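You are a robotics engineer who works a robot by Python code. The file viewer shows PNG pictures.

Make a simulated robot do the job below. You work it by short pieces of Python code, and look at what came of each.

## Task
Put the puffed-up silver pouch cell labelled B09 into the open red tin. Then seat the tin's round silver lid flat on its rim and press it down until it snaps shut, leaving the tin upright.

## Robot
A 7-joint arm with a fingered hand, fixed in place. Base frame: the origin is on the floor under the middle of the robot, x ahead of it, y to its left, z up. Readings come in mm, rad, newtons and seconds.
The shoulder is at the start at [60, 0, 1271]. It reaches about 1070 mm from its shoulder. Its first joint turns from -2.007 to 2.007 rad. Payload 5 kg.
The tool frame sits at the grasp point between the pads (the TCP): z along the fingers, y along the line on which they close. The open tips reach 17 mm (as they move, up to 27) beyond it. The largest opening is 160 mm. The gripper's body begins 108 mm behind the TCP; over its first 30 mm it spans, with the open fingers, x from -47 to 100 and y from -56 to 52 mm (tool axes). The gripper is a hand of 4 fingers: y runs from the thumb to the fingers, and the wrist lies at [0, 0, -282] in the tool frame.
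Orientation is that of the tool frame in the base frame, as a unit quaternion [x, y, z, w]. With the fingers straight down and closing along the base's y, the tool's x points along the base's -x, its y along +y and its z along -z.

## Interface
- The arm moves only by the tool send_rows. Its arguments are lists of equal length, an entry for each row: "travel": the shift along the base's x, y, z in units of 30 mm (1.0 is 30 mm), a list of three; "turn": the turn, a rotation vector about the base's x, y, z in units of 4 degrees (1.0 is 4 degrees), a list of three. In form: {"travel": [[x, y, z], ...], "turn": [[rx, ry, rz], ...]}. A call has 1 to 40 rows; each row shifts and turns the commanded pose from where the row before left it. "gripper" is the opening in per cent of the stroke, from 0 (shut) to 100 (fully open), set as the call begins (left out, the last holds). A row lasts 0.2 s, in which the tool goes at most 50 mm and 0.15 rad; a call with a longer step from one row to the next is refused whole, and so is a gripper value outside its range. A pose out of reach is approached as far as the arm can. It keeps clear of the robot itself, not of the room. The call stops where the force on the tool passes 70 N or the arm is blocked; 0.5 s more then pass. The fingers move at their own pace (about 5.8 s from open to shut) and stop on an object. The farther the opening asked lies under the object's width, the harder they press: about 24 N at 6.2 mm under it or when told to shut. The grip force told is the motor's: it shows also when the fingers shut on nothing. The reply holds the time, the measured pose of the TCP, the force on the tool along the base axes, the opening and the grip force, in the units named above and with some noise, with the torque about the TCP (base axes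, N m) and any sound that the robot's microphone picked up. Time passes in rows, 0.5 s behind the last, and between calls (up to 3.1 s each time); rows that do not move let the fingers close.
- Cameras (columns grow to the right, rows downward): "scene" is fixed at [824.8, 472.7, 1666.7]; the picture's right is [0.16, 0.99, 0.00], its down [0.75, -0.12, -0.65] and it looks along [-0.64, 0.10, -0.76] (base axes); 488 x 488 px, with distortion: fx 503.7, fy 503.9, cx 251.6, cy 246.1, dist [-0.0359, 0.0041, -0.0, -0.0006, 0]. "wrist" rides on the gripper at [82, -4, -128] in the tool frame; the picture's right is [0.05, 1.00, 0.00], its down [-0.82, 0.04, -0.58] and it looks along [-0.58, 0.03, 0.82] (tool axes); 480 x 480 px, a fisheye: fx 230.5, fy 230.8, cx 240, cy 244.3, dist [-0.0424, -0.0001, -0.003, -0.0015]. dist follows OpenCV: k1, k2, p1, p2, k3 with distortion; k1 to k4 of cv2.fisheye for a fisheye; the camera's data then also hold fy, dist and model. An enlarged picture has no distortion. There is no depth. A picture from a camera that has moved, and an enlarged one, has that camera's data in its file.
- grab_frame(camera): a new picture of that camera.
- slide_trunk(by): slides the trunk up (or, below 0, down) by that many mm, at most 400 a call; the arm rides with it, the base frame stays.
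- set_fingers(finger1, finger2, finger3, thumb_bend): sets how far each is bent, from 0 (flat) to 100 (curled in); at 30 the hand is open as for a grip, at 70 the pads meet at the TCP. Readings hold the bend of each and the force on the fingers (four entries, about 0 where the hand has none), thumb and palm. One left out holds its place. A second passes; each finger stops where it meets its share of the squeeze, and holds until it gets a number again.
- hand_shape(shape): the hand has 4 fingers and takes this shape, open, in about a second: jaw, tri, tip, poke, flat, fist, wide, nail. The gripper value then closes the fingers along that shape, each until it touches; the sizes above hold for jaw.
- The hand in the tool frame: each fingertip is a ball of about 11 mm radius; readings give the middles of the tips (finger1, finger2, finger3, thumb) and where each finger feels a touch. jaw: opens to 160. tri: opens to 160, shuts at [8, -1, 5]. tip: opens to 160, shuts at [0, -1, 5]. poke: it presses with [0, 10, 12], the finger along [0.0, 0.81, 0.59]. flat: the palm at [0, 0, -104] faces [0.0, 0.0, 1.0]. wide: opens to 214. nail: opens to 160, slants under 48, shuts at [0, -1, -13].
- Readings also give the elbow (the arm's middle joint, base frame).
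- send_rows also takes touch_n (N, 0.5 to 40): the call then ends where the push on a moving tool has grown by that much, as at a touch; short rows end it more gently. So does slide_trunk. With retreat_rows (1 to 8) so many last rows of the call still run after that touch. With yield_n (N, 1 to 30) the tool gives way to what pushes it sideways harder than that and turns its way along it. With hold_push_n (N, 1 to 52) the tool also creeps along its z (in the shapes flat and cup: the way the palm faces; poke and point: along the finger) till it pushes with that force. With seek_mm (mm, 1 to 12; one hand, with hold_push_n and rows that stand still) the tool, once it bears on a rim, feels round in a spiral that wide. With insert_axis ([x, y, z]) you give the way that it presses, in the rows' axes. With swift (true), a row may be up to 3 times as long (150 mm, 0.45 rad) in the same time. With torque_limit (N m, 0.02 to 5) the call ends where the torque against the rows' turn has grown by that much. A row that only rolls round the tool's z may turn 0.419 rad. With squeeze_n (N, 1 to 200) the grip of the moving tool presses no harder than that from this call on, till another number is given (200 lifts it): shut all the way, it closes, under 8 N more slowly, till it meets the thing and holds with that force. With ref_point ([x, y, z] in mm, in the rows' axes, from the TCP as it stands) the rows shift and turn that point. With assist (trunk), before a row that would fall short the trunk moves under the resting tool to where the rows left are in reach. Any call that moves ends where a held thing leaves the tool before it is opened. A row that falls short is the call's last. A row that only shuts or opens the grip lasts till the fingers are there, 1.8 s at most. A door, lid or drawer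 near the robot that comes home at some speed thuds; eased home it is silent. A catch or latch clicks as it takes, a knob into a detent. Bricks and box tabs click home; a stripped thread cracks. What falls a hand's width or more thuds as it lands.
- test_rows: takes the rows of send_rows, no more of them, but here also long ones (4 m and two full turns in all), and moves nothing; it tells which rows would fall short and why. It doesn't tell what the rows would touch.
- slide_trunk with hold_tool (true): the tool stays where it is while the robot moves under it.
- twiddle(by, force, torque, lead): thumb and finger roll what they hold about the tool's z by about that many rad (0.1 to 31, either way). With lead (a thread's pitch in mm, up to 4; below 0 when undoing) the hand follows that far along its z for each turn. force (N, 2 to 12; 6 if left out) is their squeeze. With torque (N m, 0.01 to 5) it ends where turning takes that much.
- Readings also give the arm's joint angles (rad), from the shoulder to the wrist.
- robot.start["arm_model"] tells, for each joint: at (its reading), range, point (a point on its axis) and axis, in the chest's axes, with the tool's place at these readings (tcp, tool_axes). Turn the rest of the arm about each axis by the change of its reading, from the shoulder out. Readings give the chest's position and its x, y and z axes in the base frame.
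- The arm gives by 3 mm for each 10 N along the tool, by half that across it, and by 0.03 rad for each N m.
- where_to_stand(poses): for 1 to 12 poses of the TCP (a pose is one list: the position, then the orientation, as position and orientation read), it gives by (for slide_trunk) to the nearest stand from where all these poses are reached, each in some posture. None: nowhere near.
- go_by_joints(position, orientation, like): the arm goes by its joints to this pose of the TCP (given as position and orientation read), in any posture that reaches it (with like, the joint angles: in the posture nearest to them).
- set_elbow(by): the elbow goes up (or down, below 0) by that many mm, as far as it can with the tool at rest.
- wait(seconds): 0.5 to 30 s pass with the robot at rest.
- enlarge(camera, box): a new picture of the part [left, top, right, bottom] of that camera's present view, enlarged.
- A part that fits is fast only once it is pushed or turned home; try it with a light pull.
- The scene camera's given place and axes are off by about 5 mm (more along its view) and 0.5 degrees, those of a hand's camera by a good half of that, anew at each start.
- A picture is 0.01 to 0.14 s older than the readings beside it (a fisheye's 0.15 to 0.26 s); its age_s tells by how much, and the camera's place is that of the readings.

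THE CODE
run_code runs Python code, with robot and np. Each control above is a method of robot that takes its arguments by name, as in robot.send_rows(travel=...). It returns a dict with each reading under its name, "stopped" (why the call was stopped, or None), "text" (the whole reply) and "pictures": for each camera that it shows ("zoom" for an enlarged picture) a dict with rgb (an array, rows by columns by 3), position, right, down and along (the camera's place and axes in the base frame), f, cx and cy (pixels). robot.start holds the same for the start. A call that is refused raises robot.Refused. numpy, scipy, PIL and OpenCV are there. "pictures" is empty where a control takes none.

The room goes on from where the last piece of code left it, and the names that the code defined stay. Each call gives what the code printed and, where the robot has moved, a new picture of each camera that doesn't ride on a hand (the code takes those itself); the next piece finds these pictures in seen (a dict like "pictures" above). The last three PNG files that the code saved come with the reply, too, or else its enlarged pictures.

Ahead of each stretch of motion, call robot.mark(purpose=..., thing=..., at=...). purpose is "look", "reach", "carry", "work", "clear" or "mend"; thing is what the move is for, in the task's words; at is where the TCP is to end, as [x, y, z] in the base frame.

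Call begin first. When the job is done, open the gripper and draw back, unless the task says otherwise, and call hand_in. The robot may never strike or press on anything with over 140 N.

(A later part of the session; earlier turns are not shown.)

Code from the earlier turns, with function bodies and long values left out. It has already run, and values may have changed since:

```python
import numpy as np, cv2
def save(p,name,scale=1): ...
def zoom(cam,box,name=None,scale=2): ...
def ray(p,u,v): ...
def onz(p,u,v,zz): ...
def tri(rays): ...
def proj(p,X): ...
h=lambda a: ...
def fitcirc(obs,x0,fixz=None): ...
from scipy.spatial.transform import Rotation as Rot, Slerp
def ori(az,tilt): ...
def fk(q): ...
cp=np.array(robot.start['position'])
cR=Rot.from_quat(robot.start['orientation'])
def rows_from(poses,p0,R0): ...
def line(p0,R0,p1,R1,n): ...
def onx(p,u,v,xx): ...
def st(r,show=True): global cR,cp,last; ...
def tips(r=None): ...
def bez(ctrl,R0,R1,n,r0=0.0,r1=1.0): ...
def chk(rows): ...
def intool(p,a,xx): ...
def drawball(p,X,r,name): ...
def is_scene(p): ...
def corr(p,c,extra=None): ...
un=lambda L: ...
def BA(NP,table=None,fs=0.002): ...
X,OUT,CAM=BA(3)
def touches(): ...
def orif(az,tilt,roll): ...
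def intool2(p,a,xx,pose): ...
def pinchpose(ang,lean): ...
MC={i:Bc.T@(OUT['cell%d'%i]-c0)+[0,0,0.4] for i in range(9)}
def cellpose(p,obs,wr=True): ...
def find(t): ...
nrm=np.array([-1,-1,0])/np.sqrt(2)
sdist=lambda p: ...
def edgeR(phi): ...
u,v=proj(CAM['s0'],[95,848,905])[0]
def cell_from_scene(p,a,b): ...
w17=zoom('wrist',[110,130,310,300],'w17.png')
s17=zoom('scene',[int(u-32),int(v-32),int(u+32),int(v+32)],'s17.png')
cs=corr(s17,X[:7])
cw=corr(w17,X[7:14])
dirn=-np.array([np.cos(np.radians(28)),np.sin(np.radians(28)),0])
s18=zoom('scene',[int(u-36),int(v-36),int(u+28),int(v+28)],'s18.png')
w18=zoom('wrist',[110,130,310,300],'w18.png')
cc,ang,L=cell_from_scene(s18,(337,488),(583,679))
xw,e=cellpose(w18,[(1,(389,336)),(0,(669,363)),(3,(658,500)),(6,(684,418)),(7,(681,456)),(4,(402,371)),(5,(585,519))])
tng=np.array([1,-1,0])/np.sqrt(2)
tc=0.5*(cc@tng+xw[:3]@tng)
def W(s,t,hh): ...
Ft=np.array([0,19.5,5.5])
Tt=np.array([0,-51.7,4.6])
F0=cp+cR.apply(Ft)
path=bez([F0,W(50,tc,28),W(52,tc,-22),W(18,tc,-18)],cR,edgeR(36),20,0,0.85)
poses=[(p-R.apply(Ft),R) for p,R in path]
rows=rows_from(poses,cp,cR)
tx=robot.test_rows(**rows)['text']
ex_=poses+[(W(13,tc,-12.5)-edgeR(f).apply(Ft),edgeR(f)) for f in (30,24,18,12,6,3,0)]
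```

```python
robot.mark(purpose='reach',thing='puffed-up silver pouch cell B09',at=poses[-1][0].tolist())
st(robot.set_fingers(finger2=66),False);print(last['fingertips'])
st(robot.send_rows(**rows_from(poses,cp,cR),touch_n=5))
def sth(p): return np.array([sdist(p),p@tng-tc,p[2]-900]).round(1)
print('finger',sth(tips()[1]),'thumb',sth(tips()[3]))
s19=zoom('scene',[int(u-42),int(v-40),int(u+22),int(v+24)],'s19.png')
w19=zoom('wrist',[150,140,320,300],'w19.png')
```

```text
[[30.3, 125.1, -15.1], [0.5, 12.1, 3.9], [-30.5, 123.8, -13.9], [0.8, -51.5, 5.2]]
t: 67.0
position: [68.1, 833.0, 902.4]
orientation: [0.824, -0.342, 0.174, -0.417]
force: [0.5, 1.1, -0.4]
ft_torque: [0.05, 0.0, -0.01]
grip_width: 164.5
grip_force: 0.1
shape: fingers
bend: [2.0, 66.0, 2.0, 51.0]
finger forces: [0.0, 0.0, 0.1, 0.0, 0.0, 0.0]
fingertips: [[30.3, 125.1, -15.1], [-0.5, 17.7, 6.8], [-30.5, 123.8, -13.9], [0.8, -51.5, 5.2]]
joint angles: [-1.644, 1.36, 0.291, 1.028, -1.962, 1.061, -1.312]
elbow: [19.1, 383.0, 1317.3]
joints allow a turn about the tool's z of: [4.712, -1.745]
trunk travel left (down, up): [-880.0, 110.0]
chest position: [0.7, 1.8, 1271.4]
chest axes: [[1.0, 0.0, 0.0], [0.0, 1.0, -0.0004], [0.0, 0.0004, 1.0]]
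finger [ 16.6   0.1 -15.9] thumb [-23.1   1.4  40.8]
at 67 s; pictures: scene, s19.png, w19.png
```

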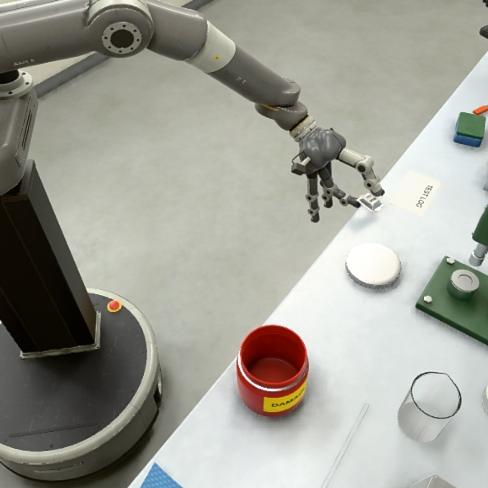

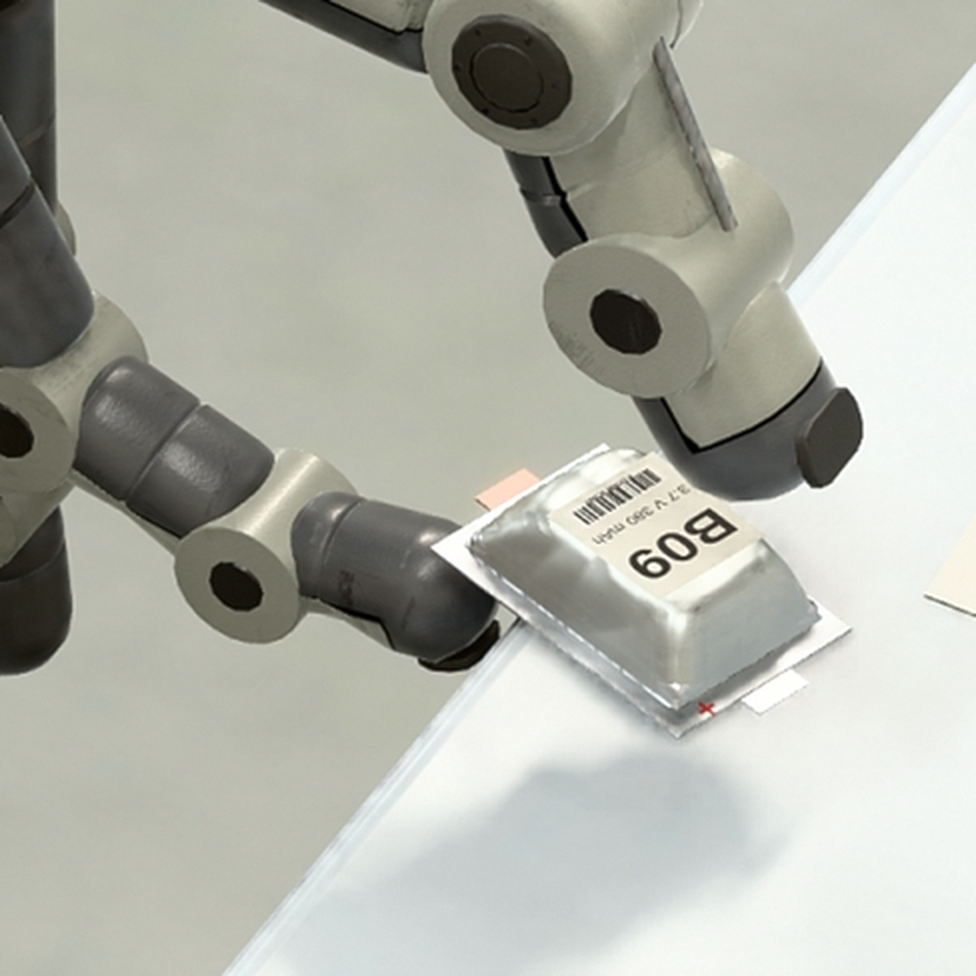

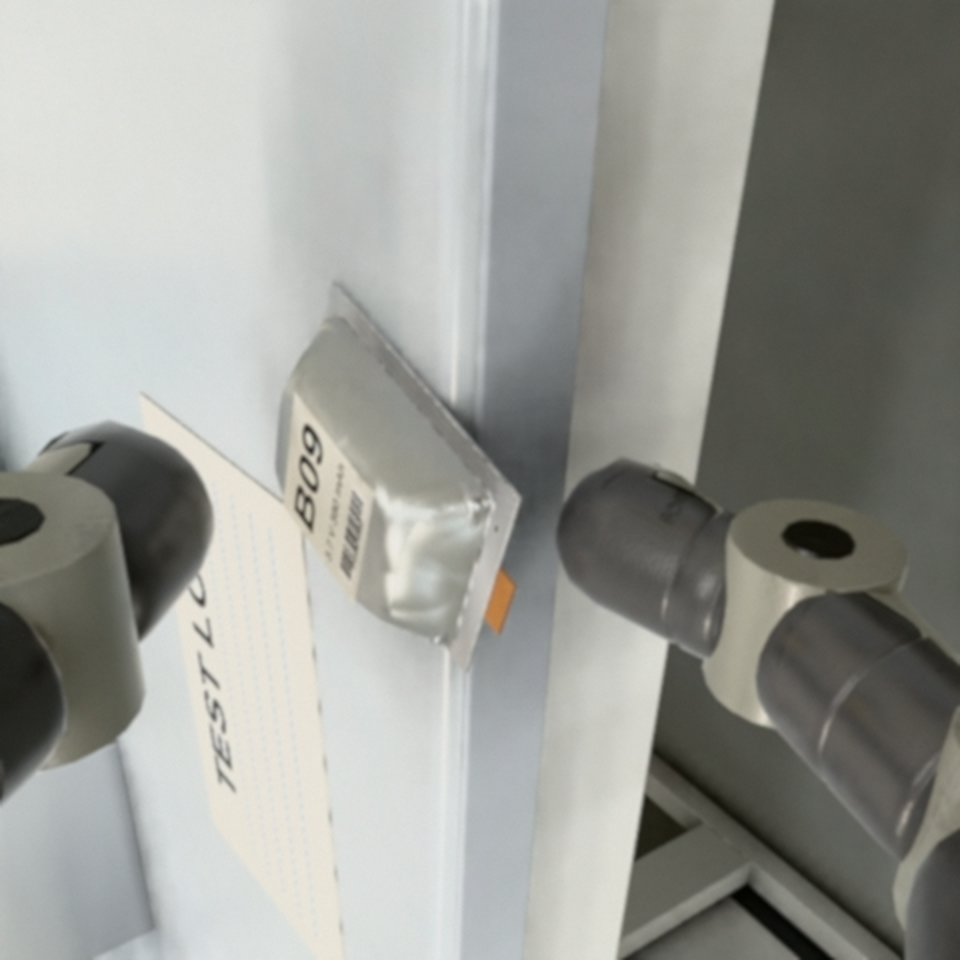

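```python
def aligned(p,obs,wr,pose):
    c_=corr(p,X[7:14] if wr else X[:7]);R=Rot.from_rotvec([0,0,pose[3]]);sh=[]
    for i,a in obs:
        o,d=ray(c_,*h(a));P=pose[:3]+R.apply(MC[i]);sh.append((P-o)-((P-o)@d)*d)
    c_['position']=c_['position']+np.mean(sh,0);print('shift',np.mean(sh,0).round(1),np.std(sh,0).round(1));return c_
pose=np.r_[cc[:2],900,np.radians(ang)]
ca=aligned(s19,[(0,(430,545)),(1,(676,738)),(2,(853,629)),(3,(605,445))],False,pose)
cb=aligned(w19,[(1,(336,282)),(0,(523,494)),(3,(466,673)),(6,(517,587)),(7,(501,635))],True,pose)
for nm,a_,b_ in [('finger',(430,586),(622,530)),('thumb',(745,412),(128,510))]:
    P,e=tri([ray(ca,*h(a_)),ray(cb,*h(b_))]);print(nm,sth(P),e)
print(proj(ca,tips()[[1,3]])*2+.5,proj(cb,tips()[[1,3]])*2+.5, proj(corr(w19,X[7:14]),tips()[[1,3]])*2+.5)
print('cell',sth(cc))
```

```text
shift [ 0.1 -0.2 -0.1] [0.1 0.1 0.2]
shift [-1.  -2.1 -3.7] [0.5 0.1 0.2]
finger [ 17.8   1.4 -15.7] [np.float64(0.20410257686506528), np.float64(0.20410257686514433)]
thumb [-21.6   0.6  38.8] [np.float64(0.9948665042017852), np.float64(0.9948665042015522)]
[[441.07238076 587.36260953]
 [752.82097865 416.13049707]] [[615.40500899 535.20102266]
 [103.94522343 510.33064278]] [[646.31803891 530.17486521]
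 [136.01777173 505.16086824]]
cell [-12.8  -0.1   0.3]
at 67 s; pictures: none, as the robot has not moved
```

```python
Ft=np.array([0,18.0,6.4]);F0=cp+cR.apply(Ft)
F1=F0+nrm*(-3.2)+tng*(-0.8)+[0,0,3.4]
poses=[(p-R.apply(Ft),R) for p,R in bez([F0,F1],cR,edgeR(39),4)]
st(robot.send_rows(**rows_from(poses,cp,cR),squeeze_n=7),False);print('finger',sth(tips()[1]),'thumb',sth(tips()[3]),last['force'])
st(robot.set_fingers(thumb_bend=72),False);print('finger',sth(tips()[1]),'thumb',sth(tips()[3]),last['force'],last['finger forces'])
st(robot.wait(seconds=0.8));print('finger',sth(tips()[1]),'thumb',sth(tips()[3]),[sth(q) for q in touches() if q is not None])
s20=zoom('scene',[int(u-42),int(v-40),int(u+22),int(v+24)],'s20.png')
w20=zoom('wrist',[150,140,320,300],'w20.png')
```

```text
finger [ 12.4  -0.6 -13. ] thumb [-29.4   0.7  42.1] [-0.4, 0.9, 0.4]
finger [ 12.6  -0.7 -13.1] thumb [-20.4  -0.5  30.4] [-0.9, 0.2, 0.1] [0.0, 0.0, 0.1, 0.0, 0.0, 0.0]
t: 70.1
position: [71.2, 837.0, 905.3]
orientation: [0.832, -0.345, 0.166, -0.402]
force: [1.4, 0.8, 2.6]
mean force: [0.01, 0.2, 0.58]
ft_torque: [0.04, -0.05, 0.03]
grip_width: 140.6
grip_force: 1.9
shape: fingers
bend: [2.0, 66.0, 2.0, 64.0]
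finger forces: [0.0, 0.0, 0.0, 0.1, 2.5, 0.0]
fingertips: [[30.3, 125.1, -15.1], [-0.5, 17.7, 6.8], [-30.5, 123.8, -13.9], [0.1, -26.6, 6.4]]
touch: [-, -, -, [-0.2, -17.8, 11.4]]
joint angles: [-1.621, 1.354, 0.319, 1.007, -1.916, 1.044, -1.377]
elbow: [28.5, 385.2, 1318.4]
trunk travel left (down, up): [-880.0, 110.0]
chest position: [0.7, 1.6, 1271.4]
chest axes: [[1.0, 0.0, 0.0], [0.0, 1.0, -0.0002], [0.0, 0.0002, 1.0]]
finger [ 12.3  -0.6 -12.8] thumb [-15.    0.   22.2] [array([-13.4,  -0.3,  12.2])]
at 70 s; pictures: scene, s20.png, w20.png
```

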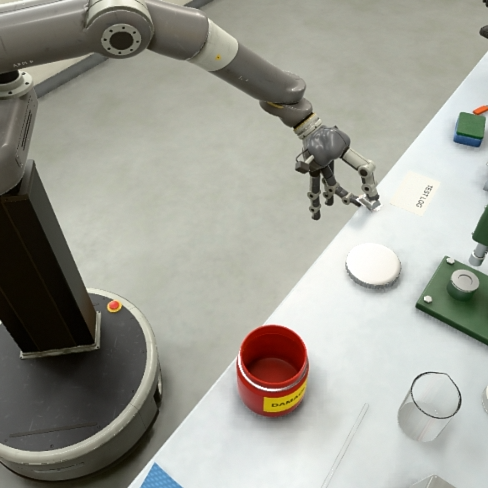

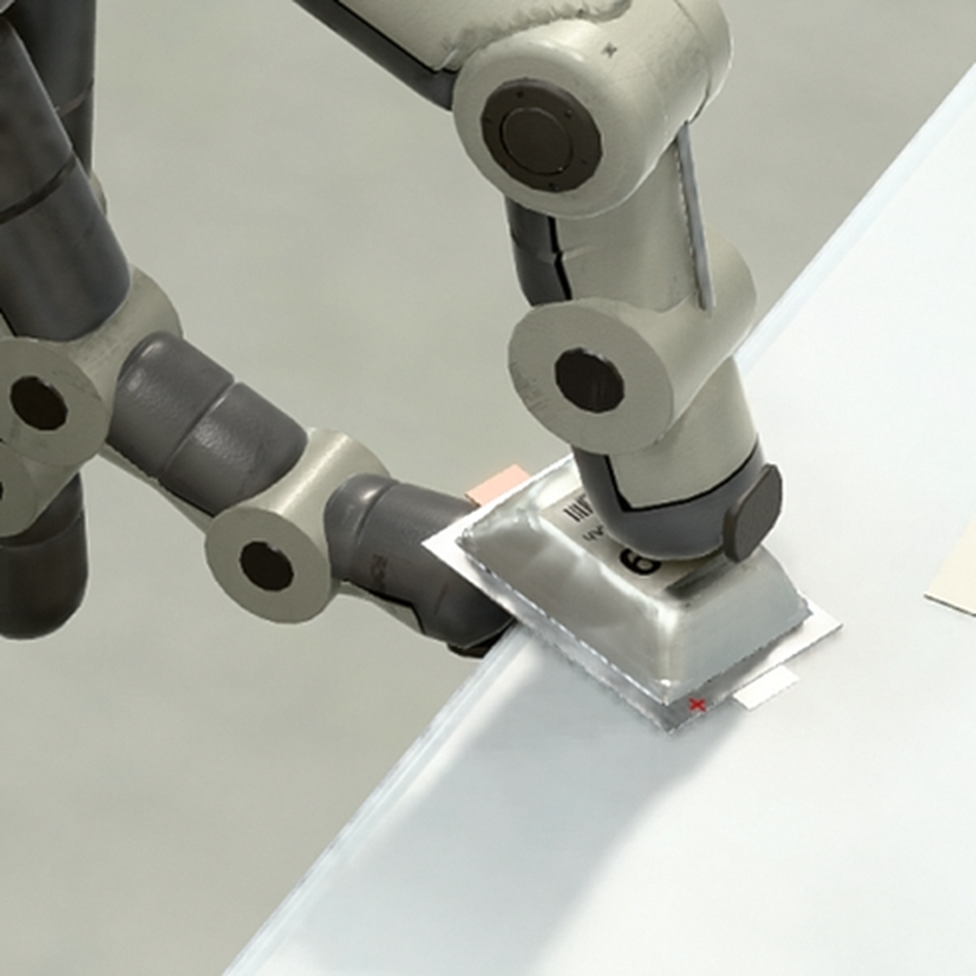

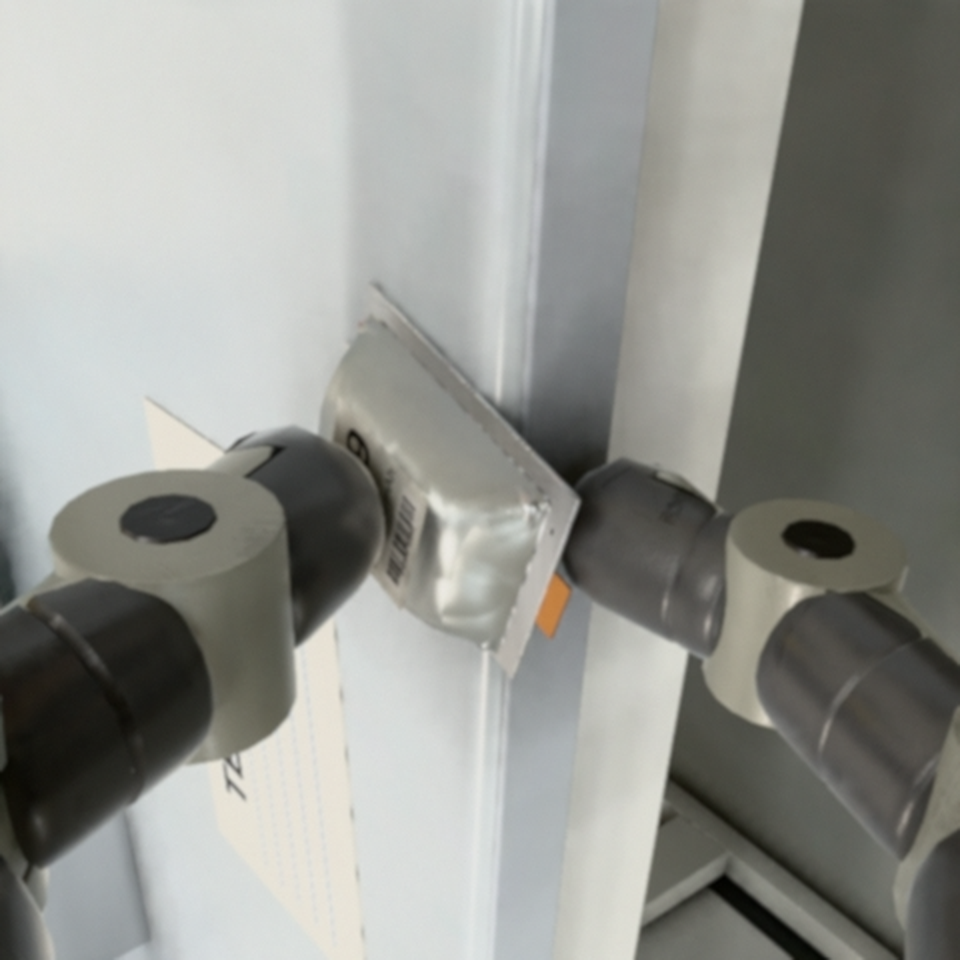

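```python
def pitch_to(phi,n,shift=np.zeros(3)):
    F0=cp+cR.apply(Ft)
    poses=[(p-R.apply(Ft),R) for p,R in line(F0,cR,F0+shift,edgeR(phi),n)]
    rows=rows_from(poses,cp,cR);tx=robot.test_rows(**rows)['text'];assert 'every row is in reach' in tx,tx
    st(robot.send_rows(**rows));print('finger',sth(tips()[1]),'thumb',sth(tips()[3]),[sth(q) for q in touches() if q is not None])
pitch_to(21,18,nrm*1.2)
s21=zoom('scene',[int(u-42),int(v-40),int(u+22),int(v+24)],'s21.png')
w21=zoom('wrist',[150,140,320,300],'w21.png')
```

```text
t: 73.9
position: [66.3, 832.1, 906.5]
orientation: [0.764, -0.314, 0.216, -0.52]
force: [0.3, 0.8, 1.6]
ft_torque: [0.04, -0.01, 0.02]
grip_width: 135.4
grip_force: 1.3
shape: fingers
bend: [2.0, 66.0, 2.0, 68.0]
finger forces: [0.1, 0.3, 0.0, 0.1, 1.7, 0.0]
fingertips: [[30.3, 125.1, -15.1], [-0.5, 17.7, 6.8], [-30.5, 123.8, -13.9], [-0.2, -20.9, 5.9]]
touch: [-, -, -, [-0.2, -10.8, 12.0]]
joint angles: [-1.765, 1.431, 0.145, 1.023, -2.178, 1.211, -1.101]
elbow: [-18.0, 378.6, 1283.9]
joints allow a turn about the tool's z of: [4.363, -0.524]
trunk travel left (down, up): [-880.0, 110.0]
chest position: [0.3, -0.1, 1270.4]
chest axes: [[1.0, 0.0, -0.0001], [0.0, 1.0, -0.0003], [0.0001, 0.0003, 1.0]]
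finger [ 13.6  -0.5 -12.5] thumb [ 0.4 -0.4 23.8] [array([-1.6, -0.4, 12.2])]
at 74 s; pictures: scene, s21.png, w21.png
```

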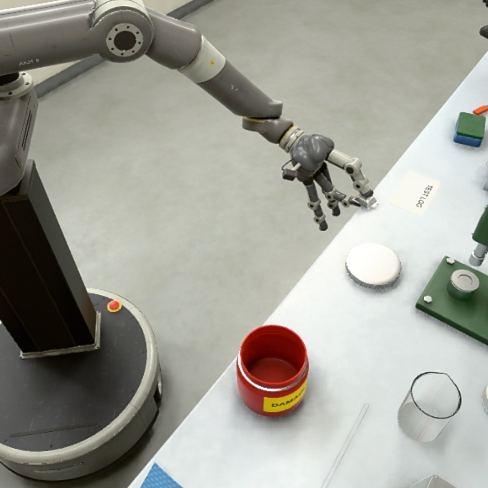

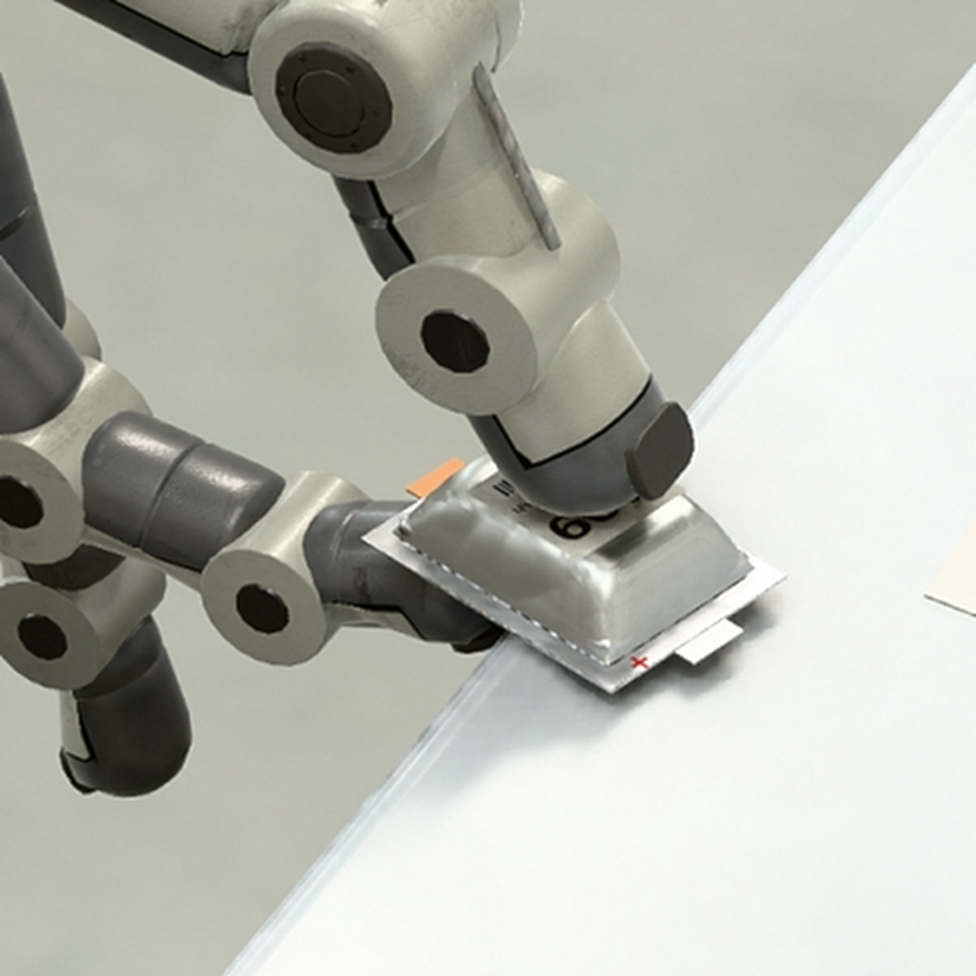

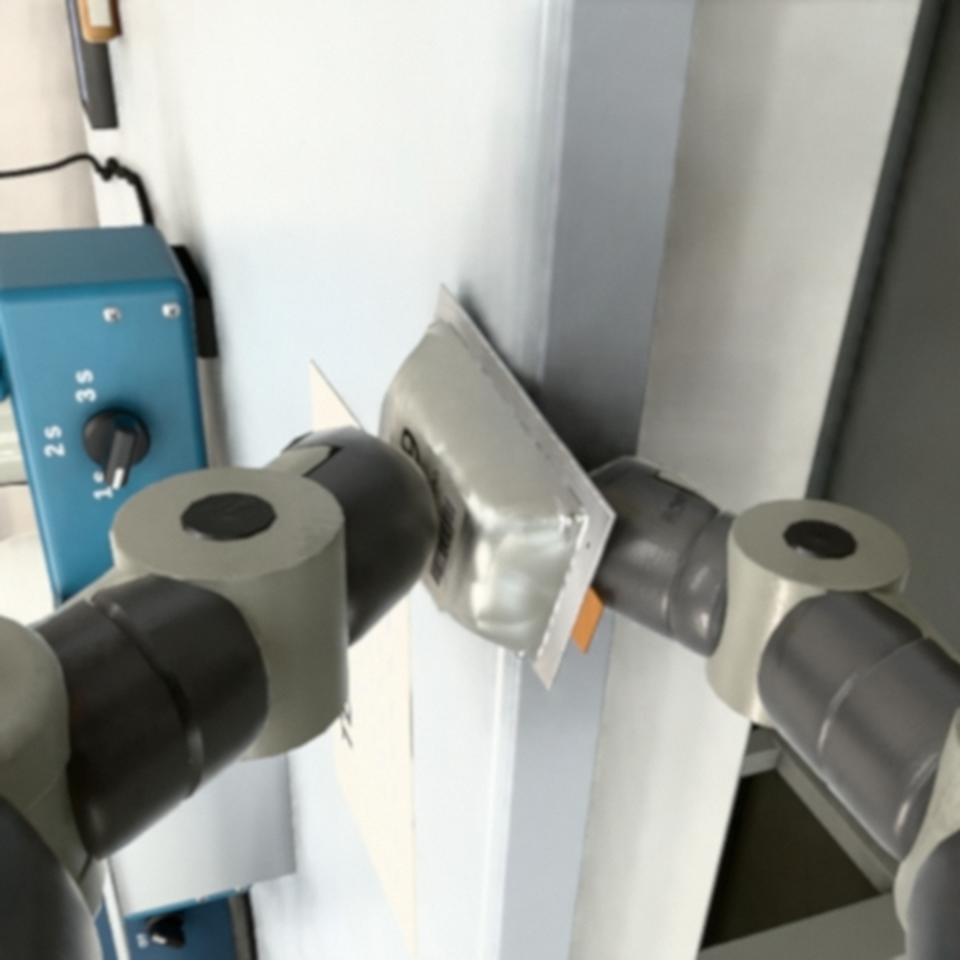

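```python
st(robot.set_fingers(thumb_bend=78),False);print(last['finger forces'],last['force'])
pitch_to(3,12,nrm*0.5+[0,0,1.2])
s22=zoom('scene',[int(u-42),int(v-40),int(u+22),int(v+24)],'s22.png')
w22=zoom('wrist',[150,140,320,300],'w22.png')
```

```text
[0.0, 1.4, 0.1, 0.1, 4.7, 0.0] [1.1, 0.1, 4.4]
t: 78.0
position: [62.5, 827.5, 907.6]
orientation: [0.671, -0.279, 0.263, -0.635]
force: [0.0, -0.1, 0.0]
ft_torque: [0.02, 0.0, 0.0]
grip_width: 128.6
grip_force: 1.8
shape: fingers
bend: [2.0, 65.0, 2.0, 69.0]
finger forces: [0.0, 1.6, 0.1, 0.1, 1.5, 0.1]
fingertips: [[30.3, 125.1, -15.1], [0.4, 20.3, 6.2], [-30.5, 123.8, -13.9], [-0.7, -15.4, 4.3]]
touch: [-, [0.4, 10.3, 4.1], -, [-0.4, -3.6, 8.3]]
joint angles: [-1.803, 1.641, 0.159, 0.838, -2.532, 1.55, -1.108]
elbow: [-34.6, 369.2, 1206.0]
joints allow a turn about the tool's z of: [4.189, 0.0]
trunk travel left (down, up): [-880.0, 110.0]
chest position: [0.3, -0.0, 1270.7]
chest axes: [[1.0, 0.0, 0.0], [0.0, 1.0, -0.0003], [0.0, 0.0003, 1.0]]
finger [ 14.4   0.8 -13. ] thumb [14.3 -0.2 22.7] [array([15.9,  0.9, -2.9]), array([11. ,  0. , 10.7])]
at 78 s; pictures: scene, s22.png, w22.png
```

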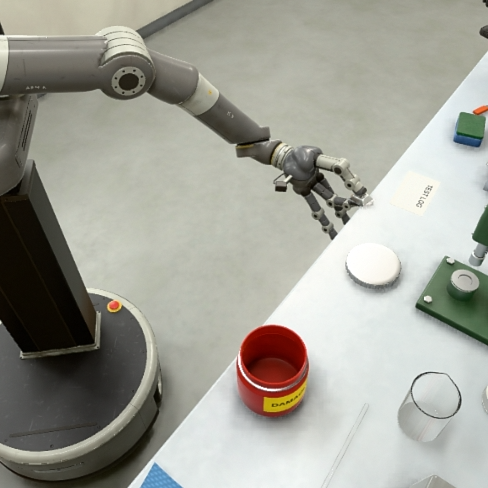

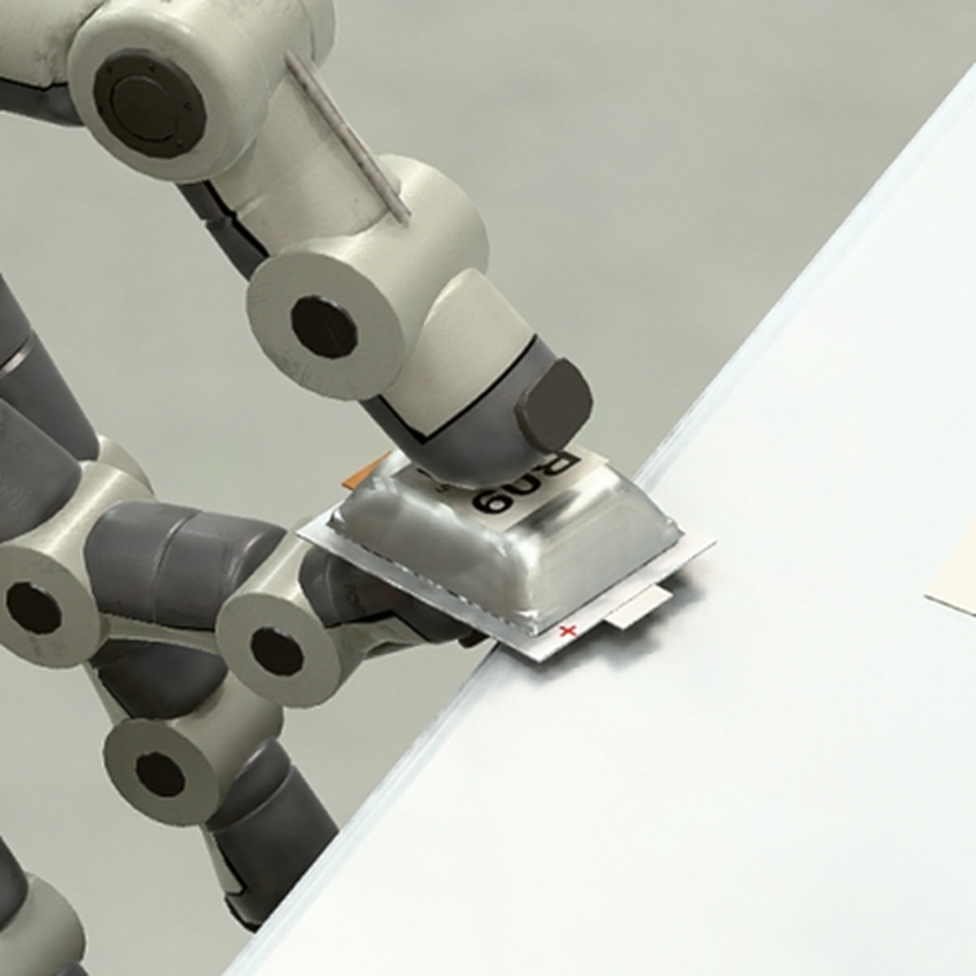

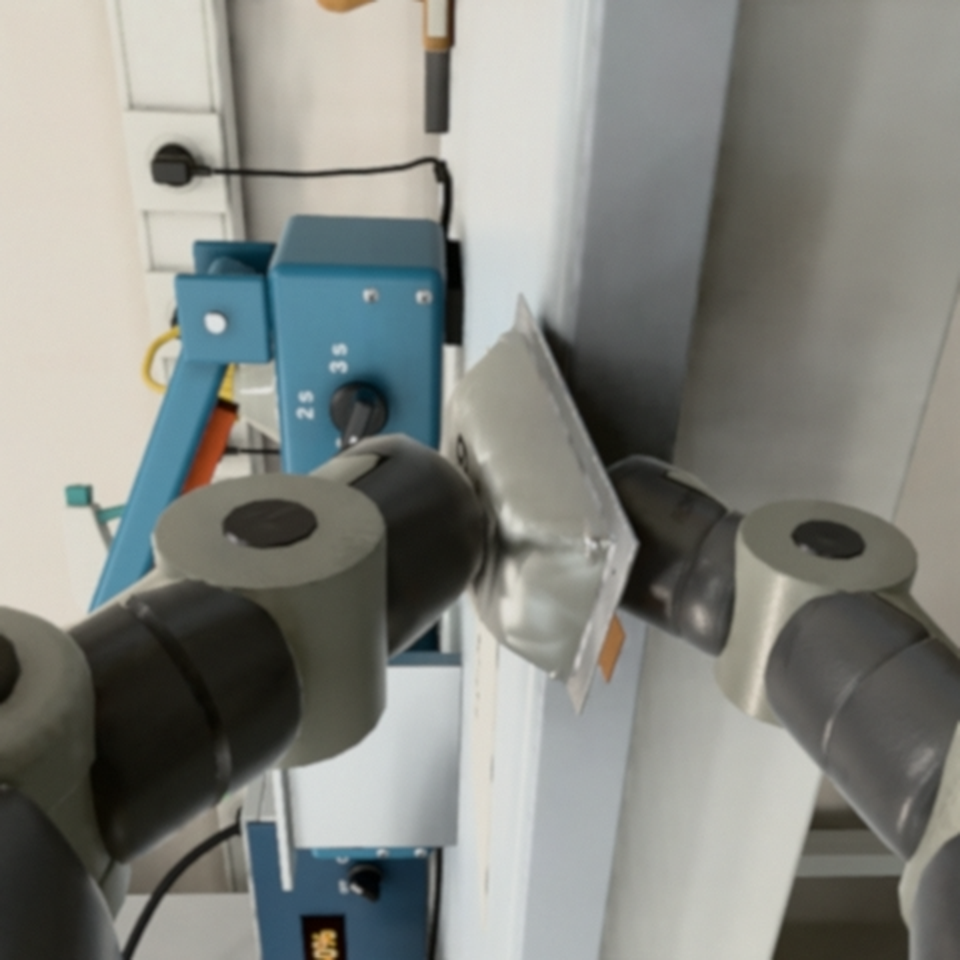

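```python
robot.mark(purpose='carry',thing='puffed-up silver pouch cell B09',at=[472.5,558.6,1000])
st(robot.set_fingers(finger2=76,thumb_bend=78),False);print(last['finger forces'],last['force'],last['fingertips'],last.get('touch'))
poses=[(cp+nrm*s+[0,0,z_],cR) for s,z_ in ((0,0.7),(0.3,2),(0.7,4),(1.5,6.5),(2.5,9),(3,10))]
rows=rows_from(poses,cp,cR);tx=robot.test_rows(**rows)['text'];print(tx);assert 'every row is in reach' in tx
st(robot.send_rows(**rows,squeeze_n=8));print('finger',sth(tips()[1]),'thumb',sth(tips()[3]),[sth(q) for q in touches() if q is not None])
s23=zoom('scene',[int(u-42),int(v-44),int(u+22),int(v+20)],'s23.png')
w23=zoom('wrist',[150,140,320,300],'w23.png')
```

```text
[0.0, 3.8, 0.0, 0.1, 4.4, 0.1] [0.9, -0.8, 0.2] [[30.3, 125.1, -15.1], [0.4, 21.2, 7.2], [-30.5, 123.8, -13.9], [0.2, -12.3, 2.6]] [None, [-0.8, 12.7, 4.2], None, [-0.1, -1.8, 7.4]]
every row is in reach
fingertips at the last pose, as now bent (base frame): [[65.0, 787.0, 793.0], [63.0, 828.0, 895.0], [23.0, 831.0, 794.0], [62.0, 827.0, 929.0]]
t: 80.5
position: [59.3, 824.4, 916.6]
orientation: [0.671, -0.279, 0.263, -0.635]
force: [-0.3, 0.5, -0.5]
ft_torque: [0.01, 0.0, 0.01]
grip_width: 126.0
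grip_force: 3.9
shape: fingers
bend: [2.0, 65.0, 2.0, 69.0]
finger forces: [0.0, 3.9, 0.1, 0.0, 3.8, 0.0]
fingertips: [[30.3, 125.1, -15.1], [0.4, 21.2, 7.2], [-30.5, 123.8, -13.9], [0.2, -12.3, 2.6]]
touch: [-, [-0.4, 13.0, 4.0], -, [0.5, -2.3, 7.3]]
joint angles: [-1.791, 1.607, 0.187, 0.885, -2.569, 1.578, -1.115]
elbow: [-32.0, 373.3, 1219.9]
joints allow a turn about the tool's z of: [4.189, -0.175]
trunk travel left (down, up): [-880.0, 110.0]
chest position: [0.2, -0.0, 1270.8]
chest axes: [[1.0, 0.0, 0.0], [0.0, 1.0, -0.0003], [0.0, 0.0003, 1.0]]
finger [17.9  0.8 -5. ] thumb [20.6  0.6 28.7] [array([20.6, -0. ,  3.4]), array([16.5,  0.9, 18.5])]
at 80 s; pictures: scene, s23.png, w23.png
```

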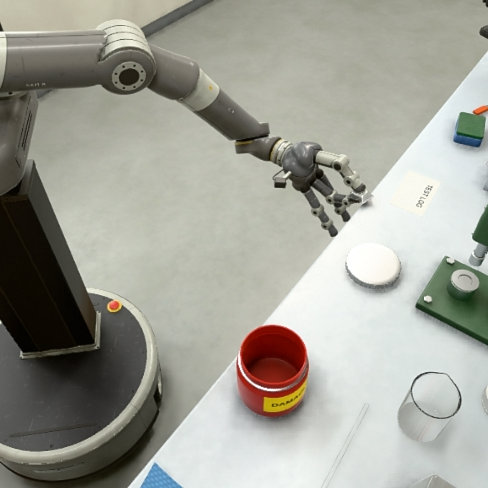

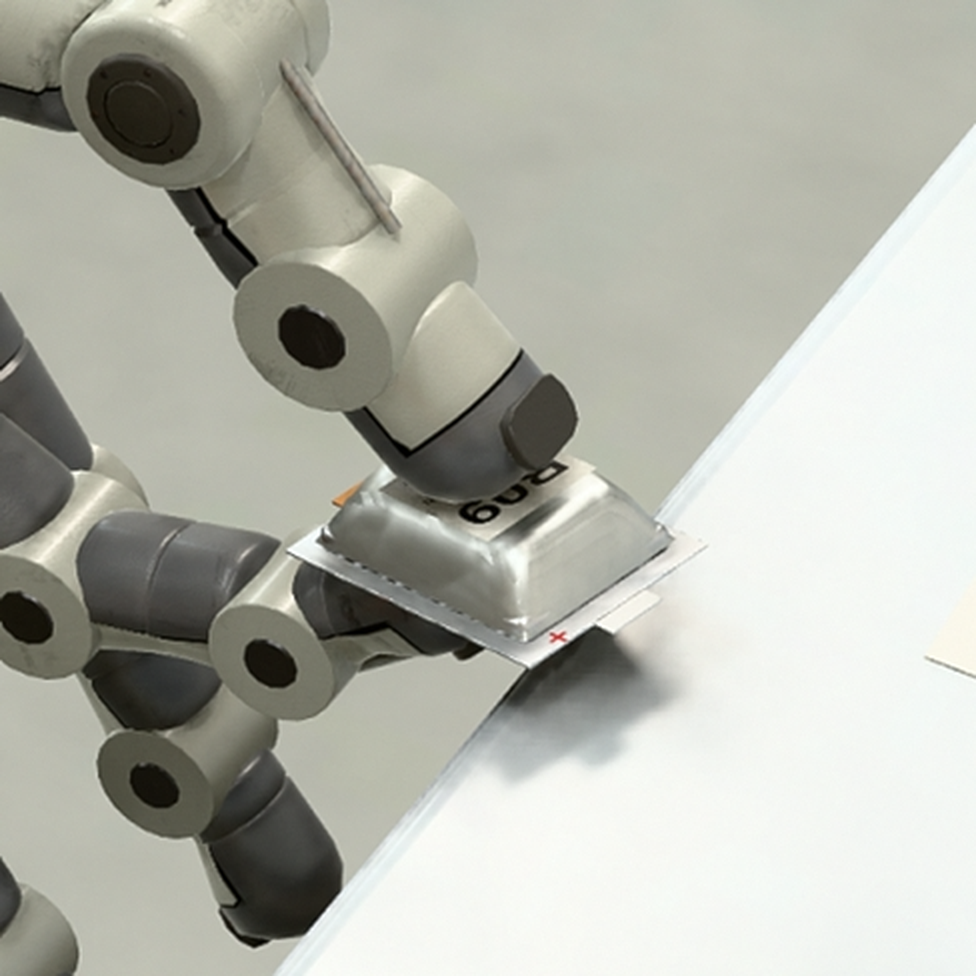

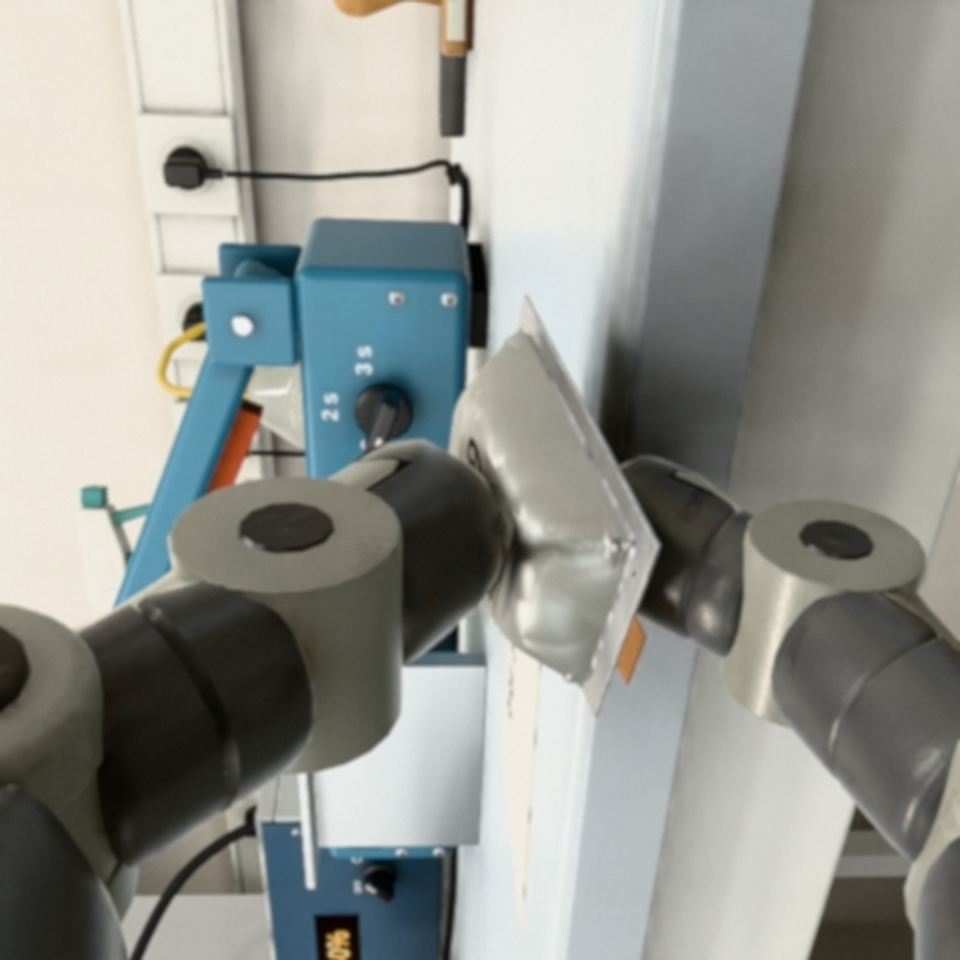

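```python
tin=np.array([472.5,558.6,1008.5])
Rt=ori(40,0);pt=tin+[0,0,62]-Rt.apply([0,6,0])
poses=bez([cp,cp+[10,25,150],pt+[-150,190,70],pt],cR,Rt,26,0.0,0.9)
ft=np.array(last['fingertips'])
for p,R in poses[1::2]: print(sth(p),[sth(q)[[0,2]].tolist() for q in p+R.apply(ft[[0,2]])],sth(p+R.apply([100,0,-108])))
rows=rows_from(poses,cp,cR);chk(rows);tx=robot.test_rows(**rows)['text'];print(tx)
assert 'every row is in reach' in tx
assert all((sdist(q)>30 or q[2]>945) for p,R in poses for q in p+R.apply(ft[[0,2]]))
st(robot.send_rows(**rows));print(pt)
w24=robot.grab_frame(camera='wrist')['pictures']['wrist'];save(w24,'w24.png',2)
u2,v2=proj(corr(w24,X[7:14]),tin)[0]
w24z=zoom('wrist',[int(u2-80),int(v2-80),int(u2+80),int(v2+80)],'w24z.png')
s24=zoom('scene',[202,270,352,420],'s24.png')
```

```text
[22.3  0.1 25.6] [[45.4, -97.9], [44.7, -97.2]] [129.1 101.   33.7]
[16.2  2.9 52.3] [[42.8, -69.1], [44.5, -70.6]] [118.5 107.4  68.2]
[ 2.6 19.6 92.5] [[35.8, -22.9], [42.7, -28.8]] [ 94.1 130.2 125. ]
[-17.3  57.9 133.3] [[23.1, 30.3], [39.2, 18.6]] [ 52.8 173.6 191.3]
[-36.5 106.4 162. ] [[7.0, 77.0], [33.8, 60.7]] [  4.5 220.3 245.7]
[-53.2 160.3 181. ] [[-13.2, 118.4], [24.5, 100.0]] [-46.4 263.5 285.8]
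[-66.9 217.2 192.3] [[-37.0, 153.3], [10.3, 136.1]] [-94.6 301.2 309.9]
[-77.1 275.8 196.9] [[-61.9, 179.7], [-7.7, 166.4]] [-135.1  335.5  318.2]
[-83.4 335.  195.6] [[-84.4, 195.7], [-26.0, 187.7]] [-164.4  370.2  313.3]
[-85.5 394.2 188.7] [[-100.4, 200.6], [-40.3, 197.7]] [-181.3  409.1  299.4]
[-84.1 439.2 179.8] [[-103.3, 194.9], [-42.9, 193.7]] [-183.7  447.9  287.8]
[-81.8 465.8 173. ] [[-101.1, 188.1], [-40.6, 186.9]] [-181.4  474.5  281. ]
[-80.9 474.5 170.5] [[-100.1, 185.6], [-39.7, 184.4]] [-180.5  483.3  278.5]
rows 26 max mm 29.8 max rad 0.143
would fall short: row 15, 16, 17, 18, 19, 20, 21 (row 15: joint 7 at its end (1 is at the shoulder); short by 29.0 mm and 0.14 rad; another posture of the arm reaches the last pose; with assist the robot looks for a place from which the rows are in reach)
fingertips at the last pose, as now bent (base frame): [[572.0, 486.0, 1086.0], [482.0, 547.0, 1064.0], [525.0, 448.0, 1085.0], [461.0, 572.0, 1068.0]]
Traceback (most recent call last):
  File "code41", line 8, in <module>
    assert 'every row is in reach' in tx
           ^^^^^^^^^^^^^^^^^^^^^^^^^^^^^
AssertionError
at 80 s; pictures: scene
```

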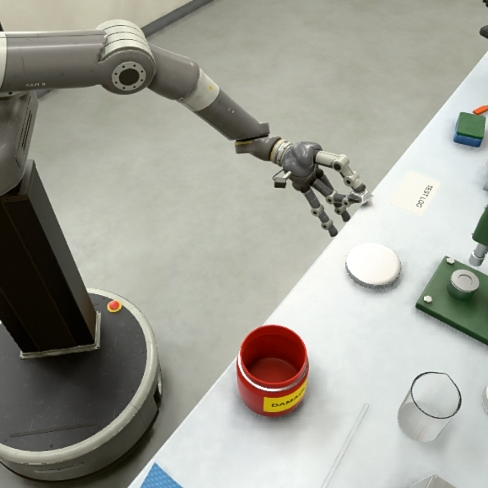

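```python
Rt=ori(275,0);pt=tin+[0,0,62]-Rt.apply([0,6,0])
poses=bez([cp,cp+[10,25,150],pt+[-150,190,70],pt],cR,Rt,25,0.0,0.9)
rows=rows_from(poses,cp,cR);chk(rows);tx=robot.test_rows(**rows)['text'];print(tx)
assert 'every row is in reach' in tx
assert all((sdist(q)>26 or q[2]>935) for p,R in poses for q in p+R.apply(ft[[0,2]]))
robot.mark(purpose='carry',thing='puffed-up silver pouch cell B09',at=(pt-[0,0,62]).tolist())
st(robot.send_rows(**rows));print(pt)
w24=robot.grab_frame(camera='wrist')['pictures']['wrist'];save(w24,'w24.png',2)
u2,v2=proj(corr(w24,X[7:14]),tin)[0]
w24z=zoom('wrist',[int(u2-80),int(v2-80),int(u2+80),int(v2+80)],'w24z.png')
s24=zoom('scene',[202,270,352,420],'s24.png')
```

```text
rows 25 max mm 31.5 max rad 0.121
every row is in reach
fingertips at the last pose, as now bent (base frame): [[356.0, 518.0, 1086.0], [457.0, 557.0, 1064.0], [352.0, 578.0, 1085.0], [490.0, 560.0, 1068.0]]
t: 85.9
position: [477.9, 559.4, 1070.4]
orientation: [0.736, -0.677, 0.0, -0.002]
force: [-0.3, -0.3, 0.5]
ft_torque: [-0.03, 0.03, 0.0]
grip_width: 126.1
grip_force: 3.8
shape: fingers
bend: [2.0, 65.0, 2.0, 69.0]
finger forces: [0.0, 3.7, 0.0, 0.1, 3.8, 0.0]
fingertips: [[30.3, 125.1, -15.1], [0.4, 21.2, 7.2], [-30.5, 123.8, -13.9], [0.2, -12.3, 2.6]]
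touch: [-, [-0.2, 12.6, 3.8], -, [-0.3, -1.8, 7.0]]
joint angles: [-0.494, 1.061, 0.892, 1.127, -1.236, 1.52, -2.351]
elbow: [352.0, 196.3, 1435.2]
joints allow a turn about the tool's z of: [5.585, -0.524]
trunk travel left (down, up): [-880.0, 110.0]
chest position: [0.3, -0.2, 1270.9]
chest axes: [[1.0, 0.0, 0.0], [0.0, 1.0, -0.0002], [0.0, 0.0002, 1.0]]
[ 478.47716819  559.12293446 1070.5       ]
at 86 s; pictures: scene, w24.png, w24z.png, s24.png
```

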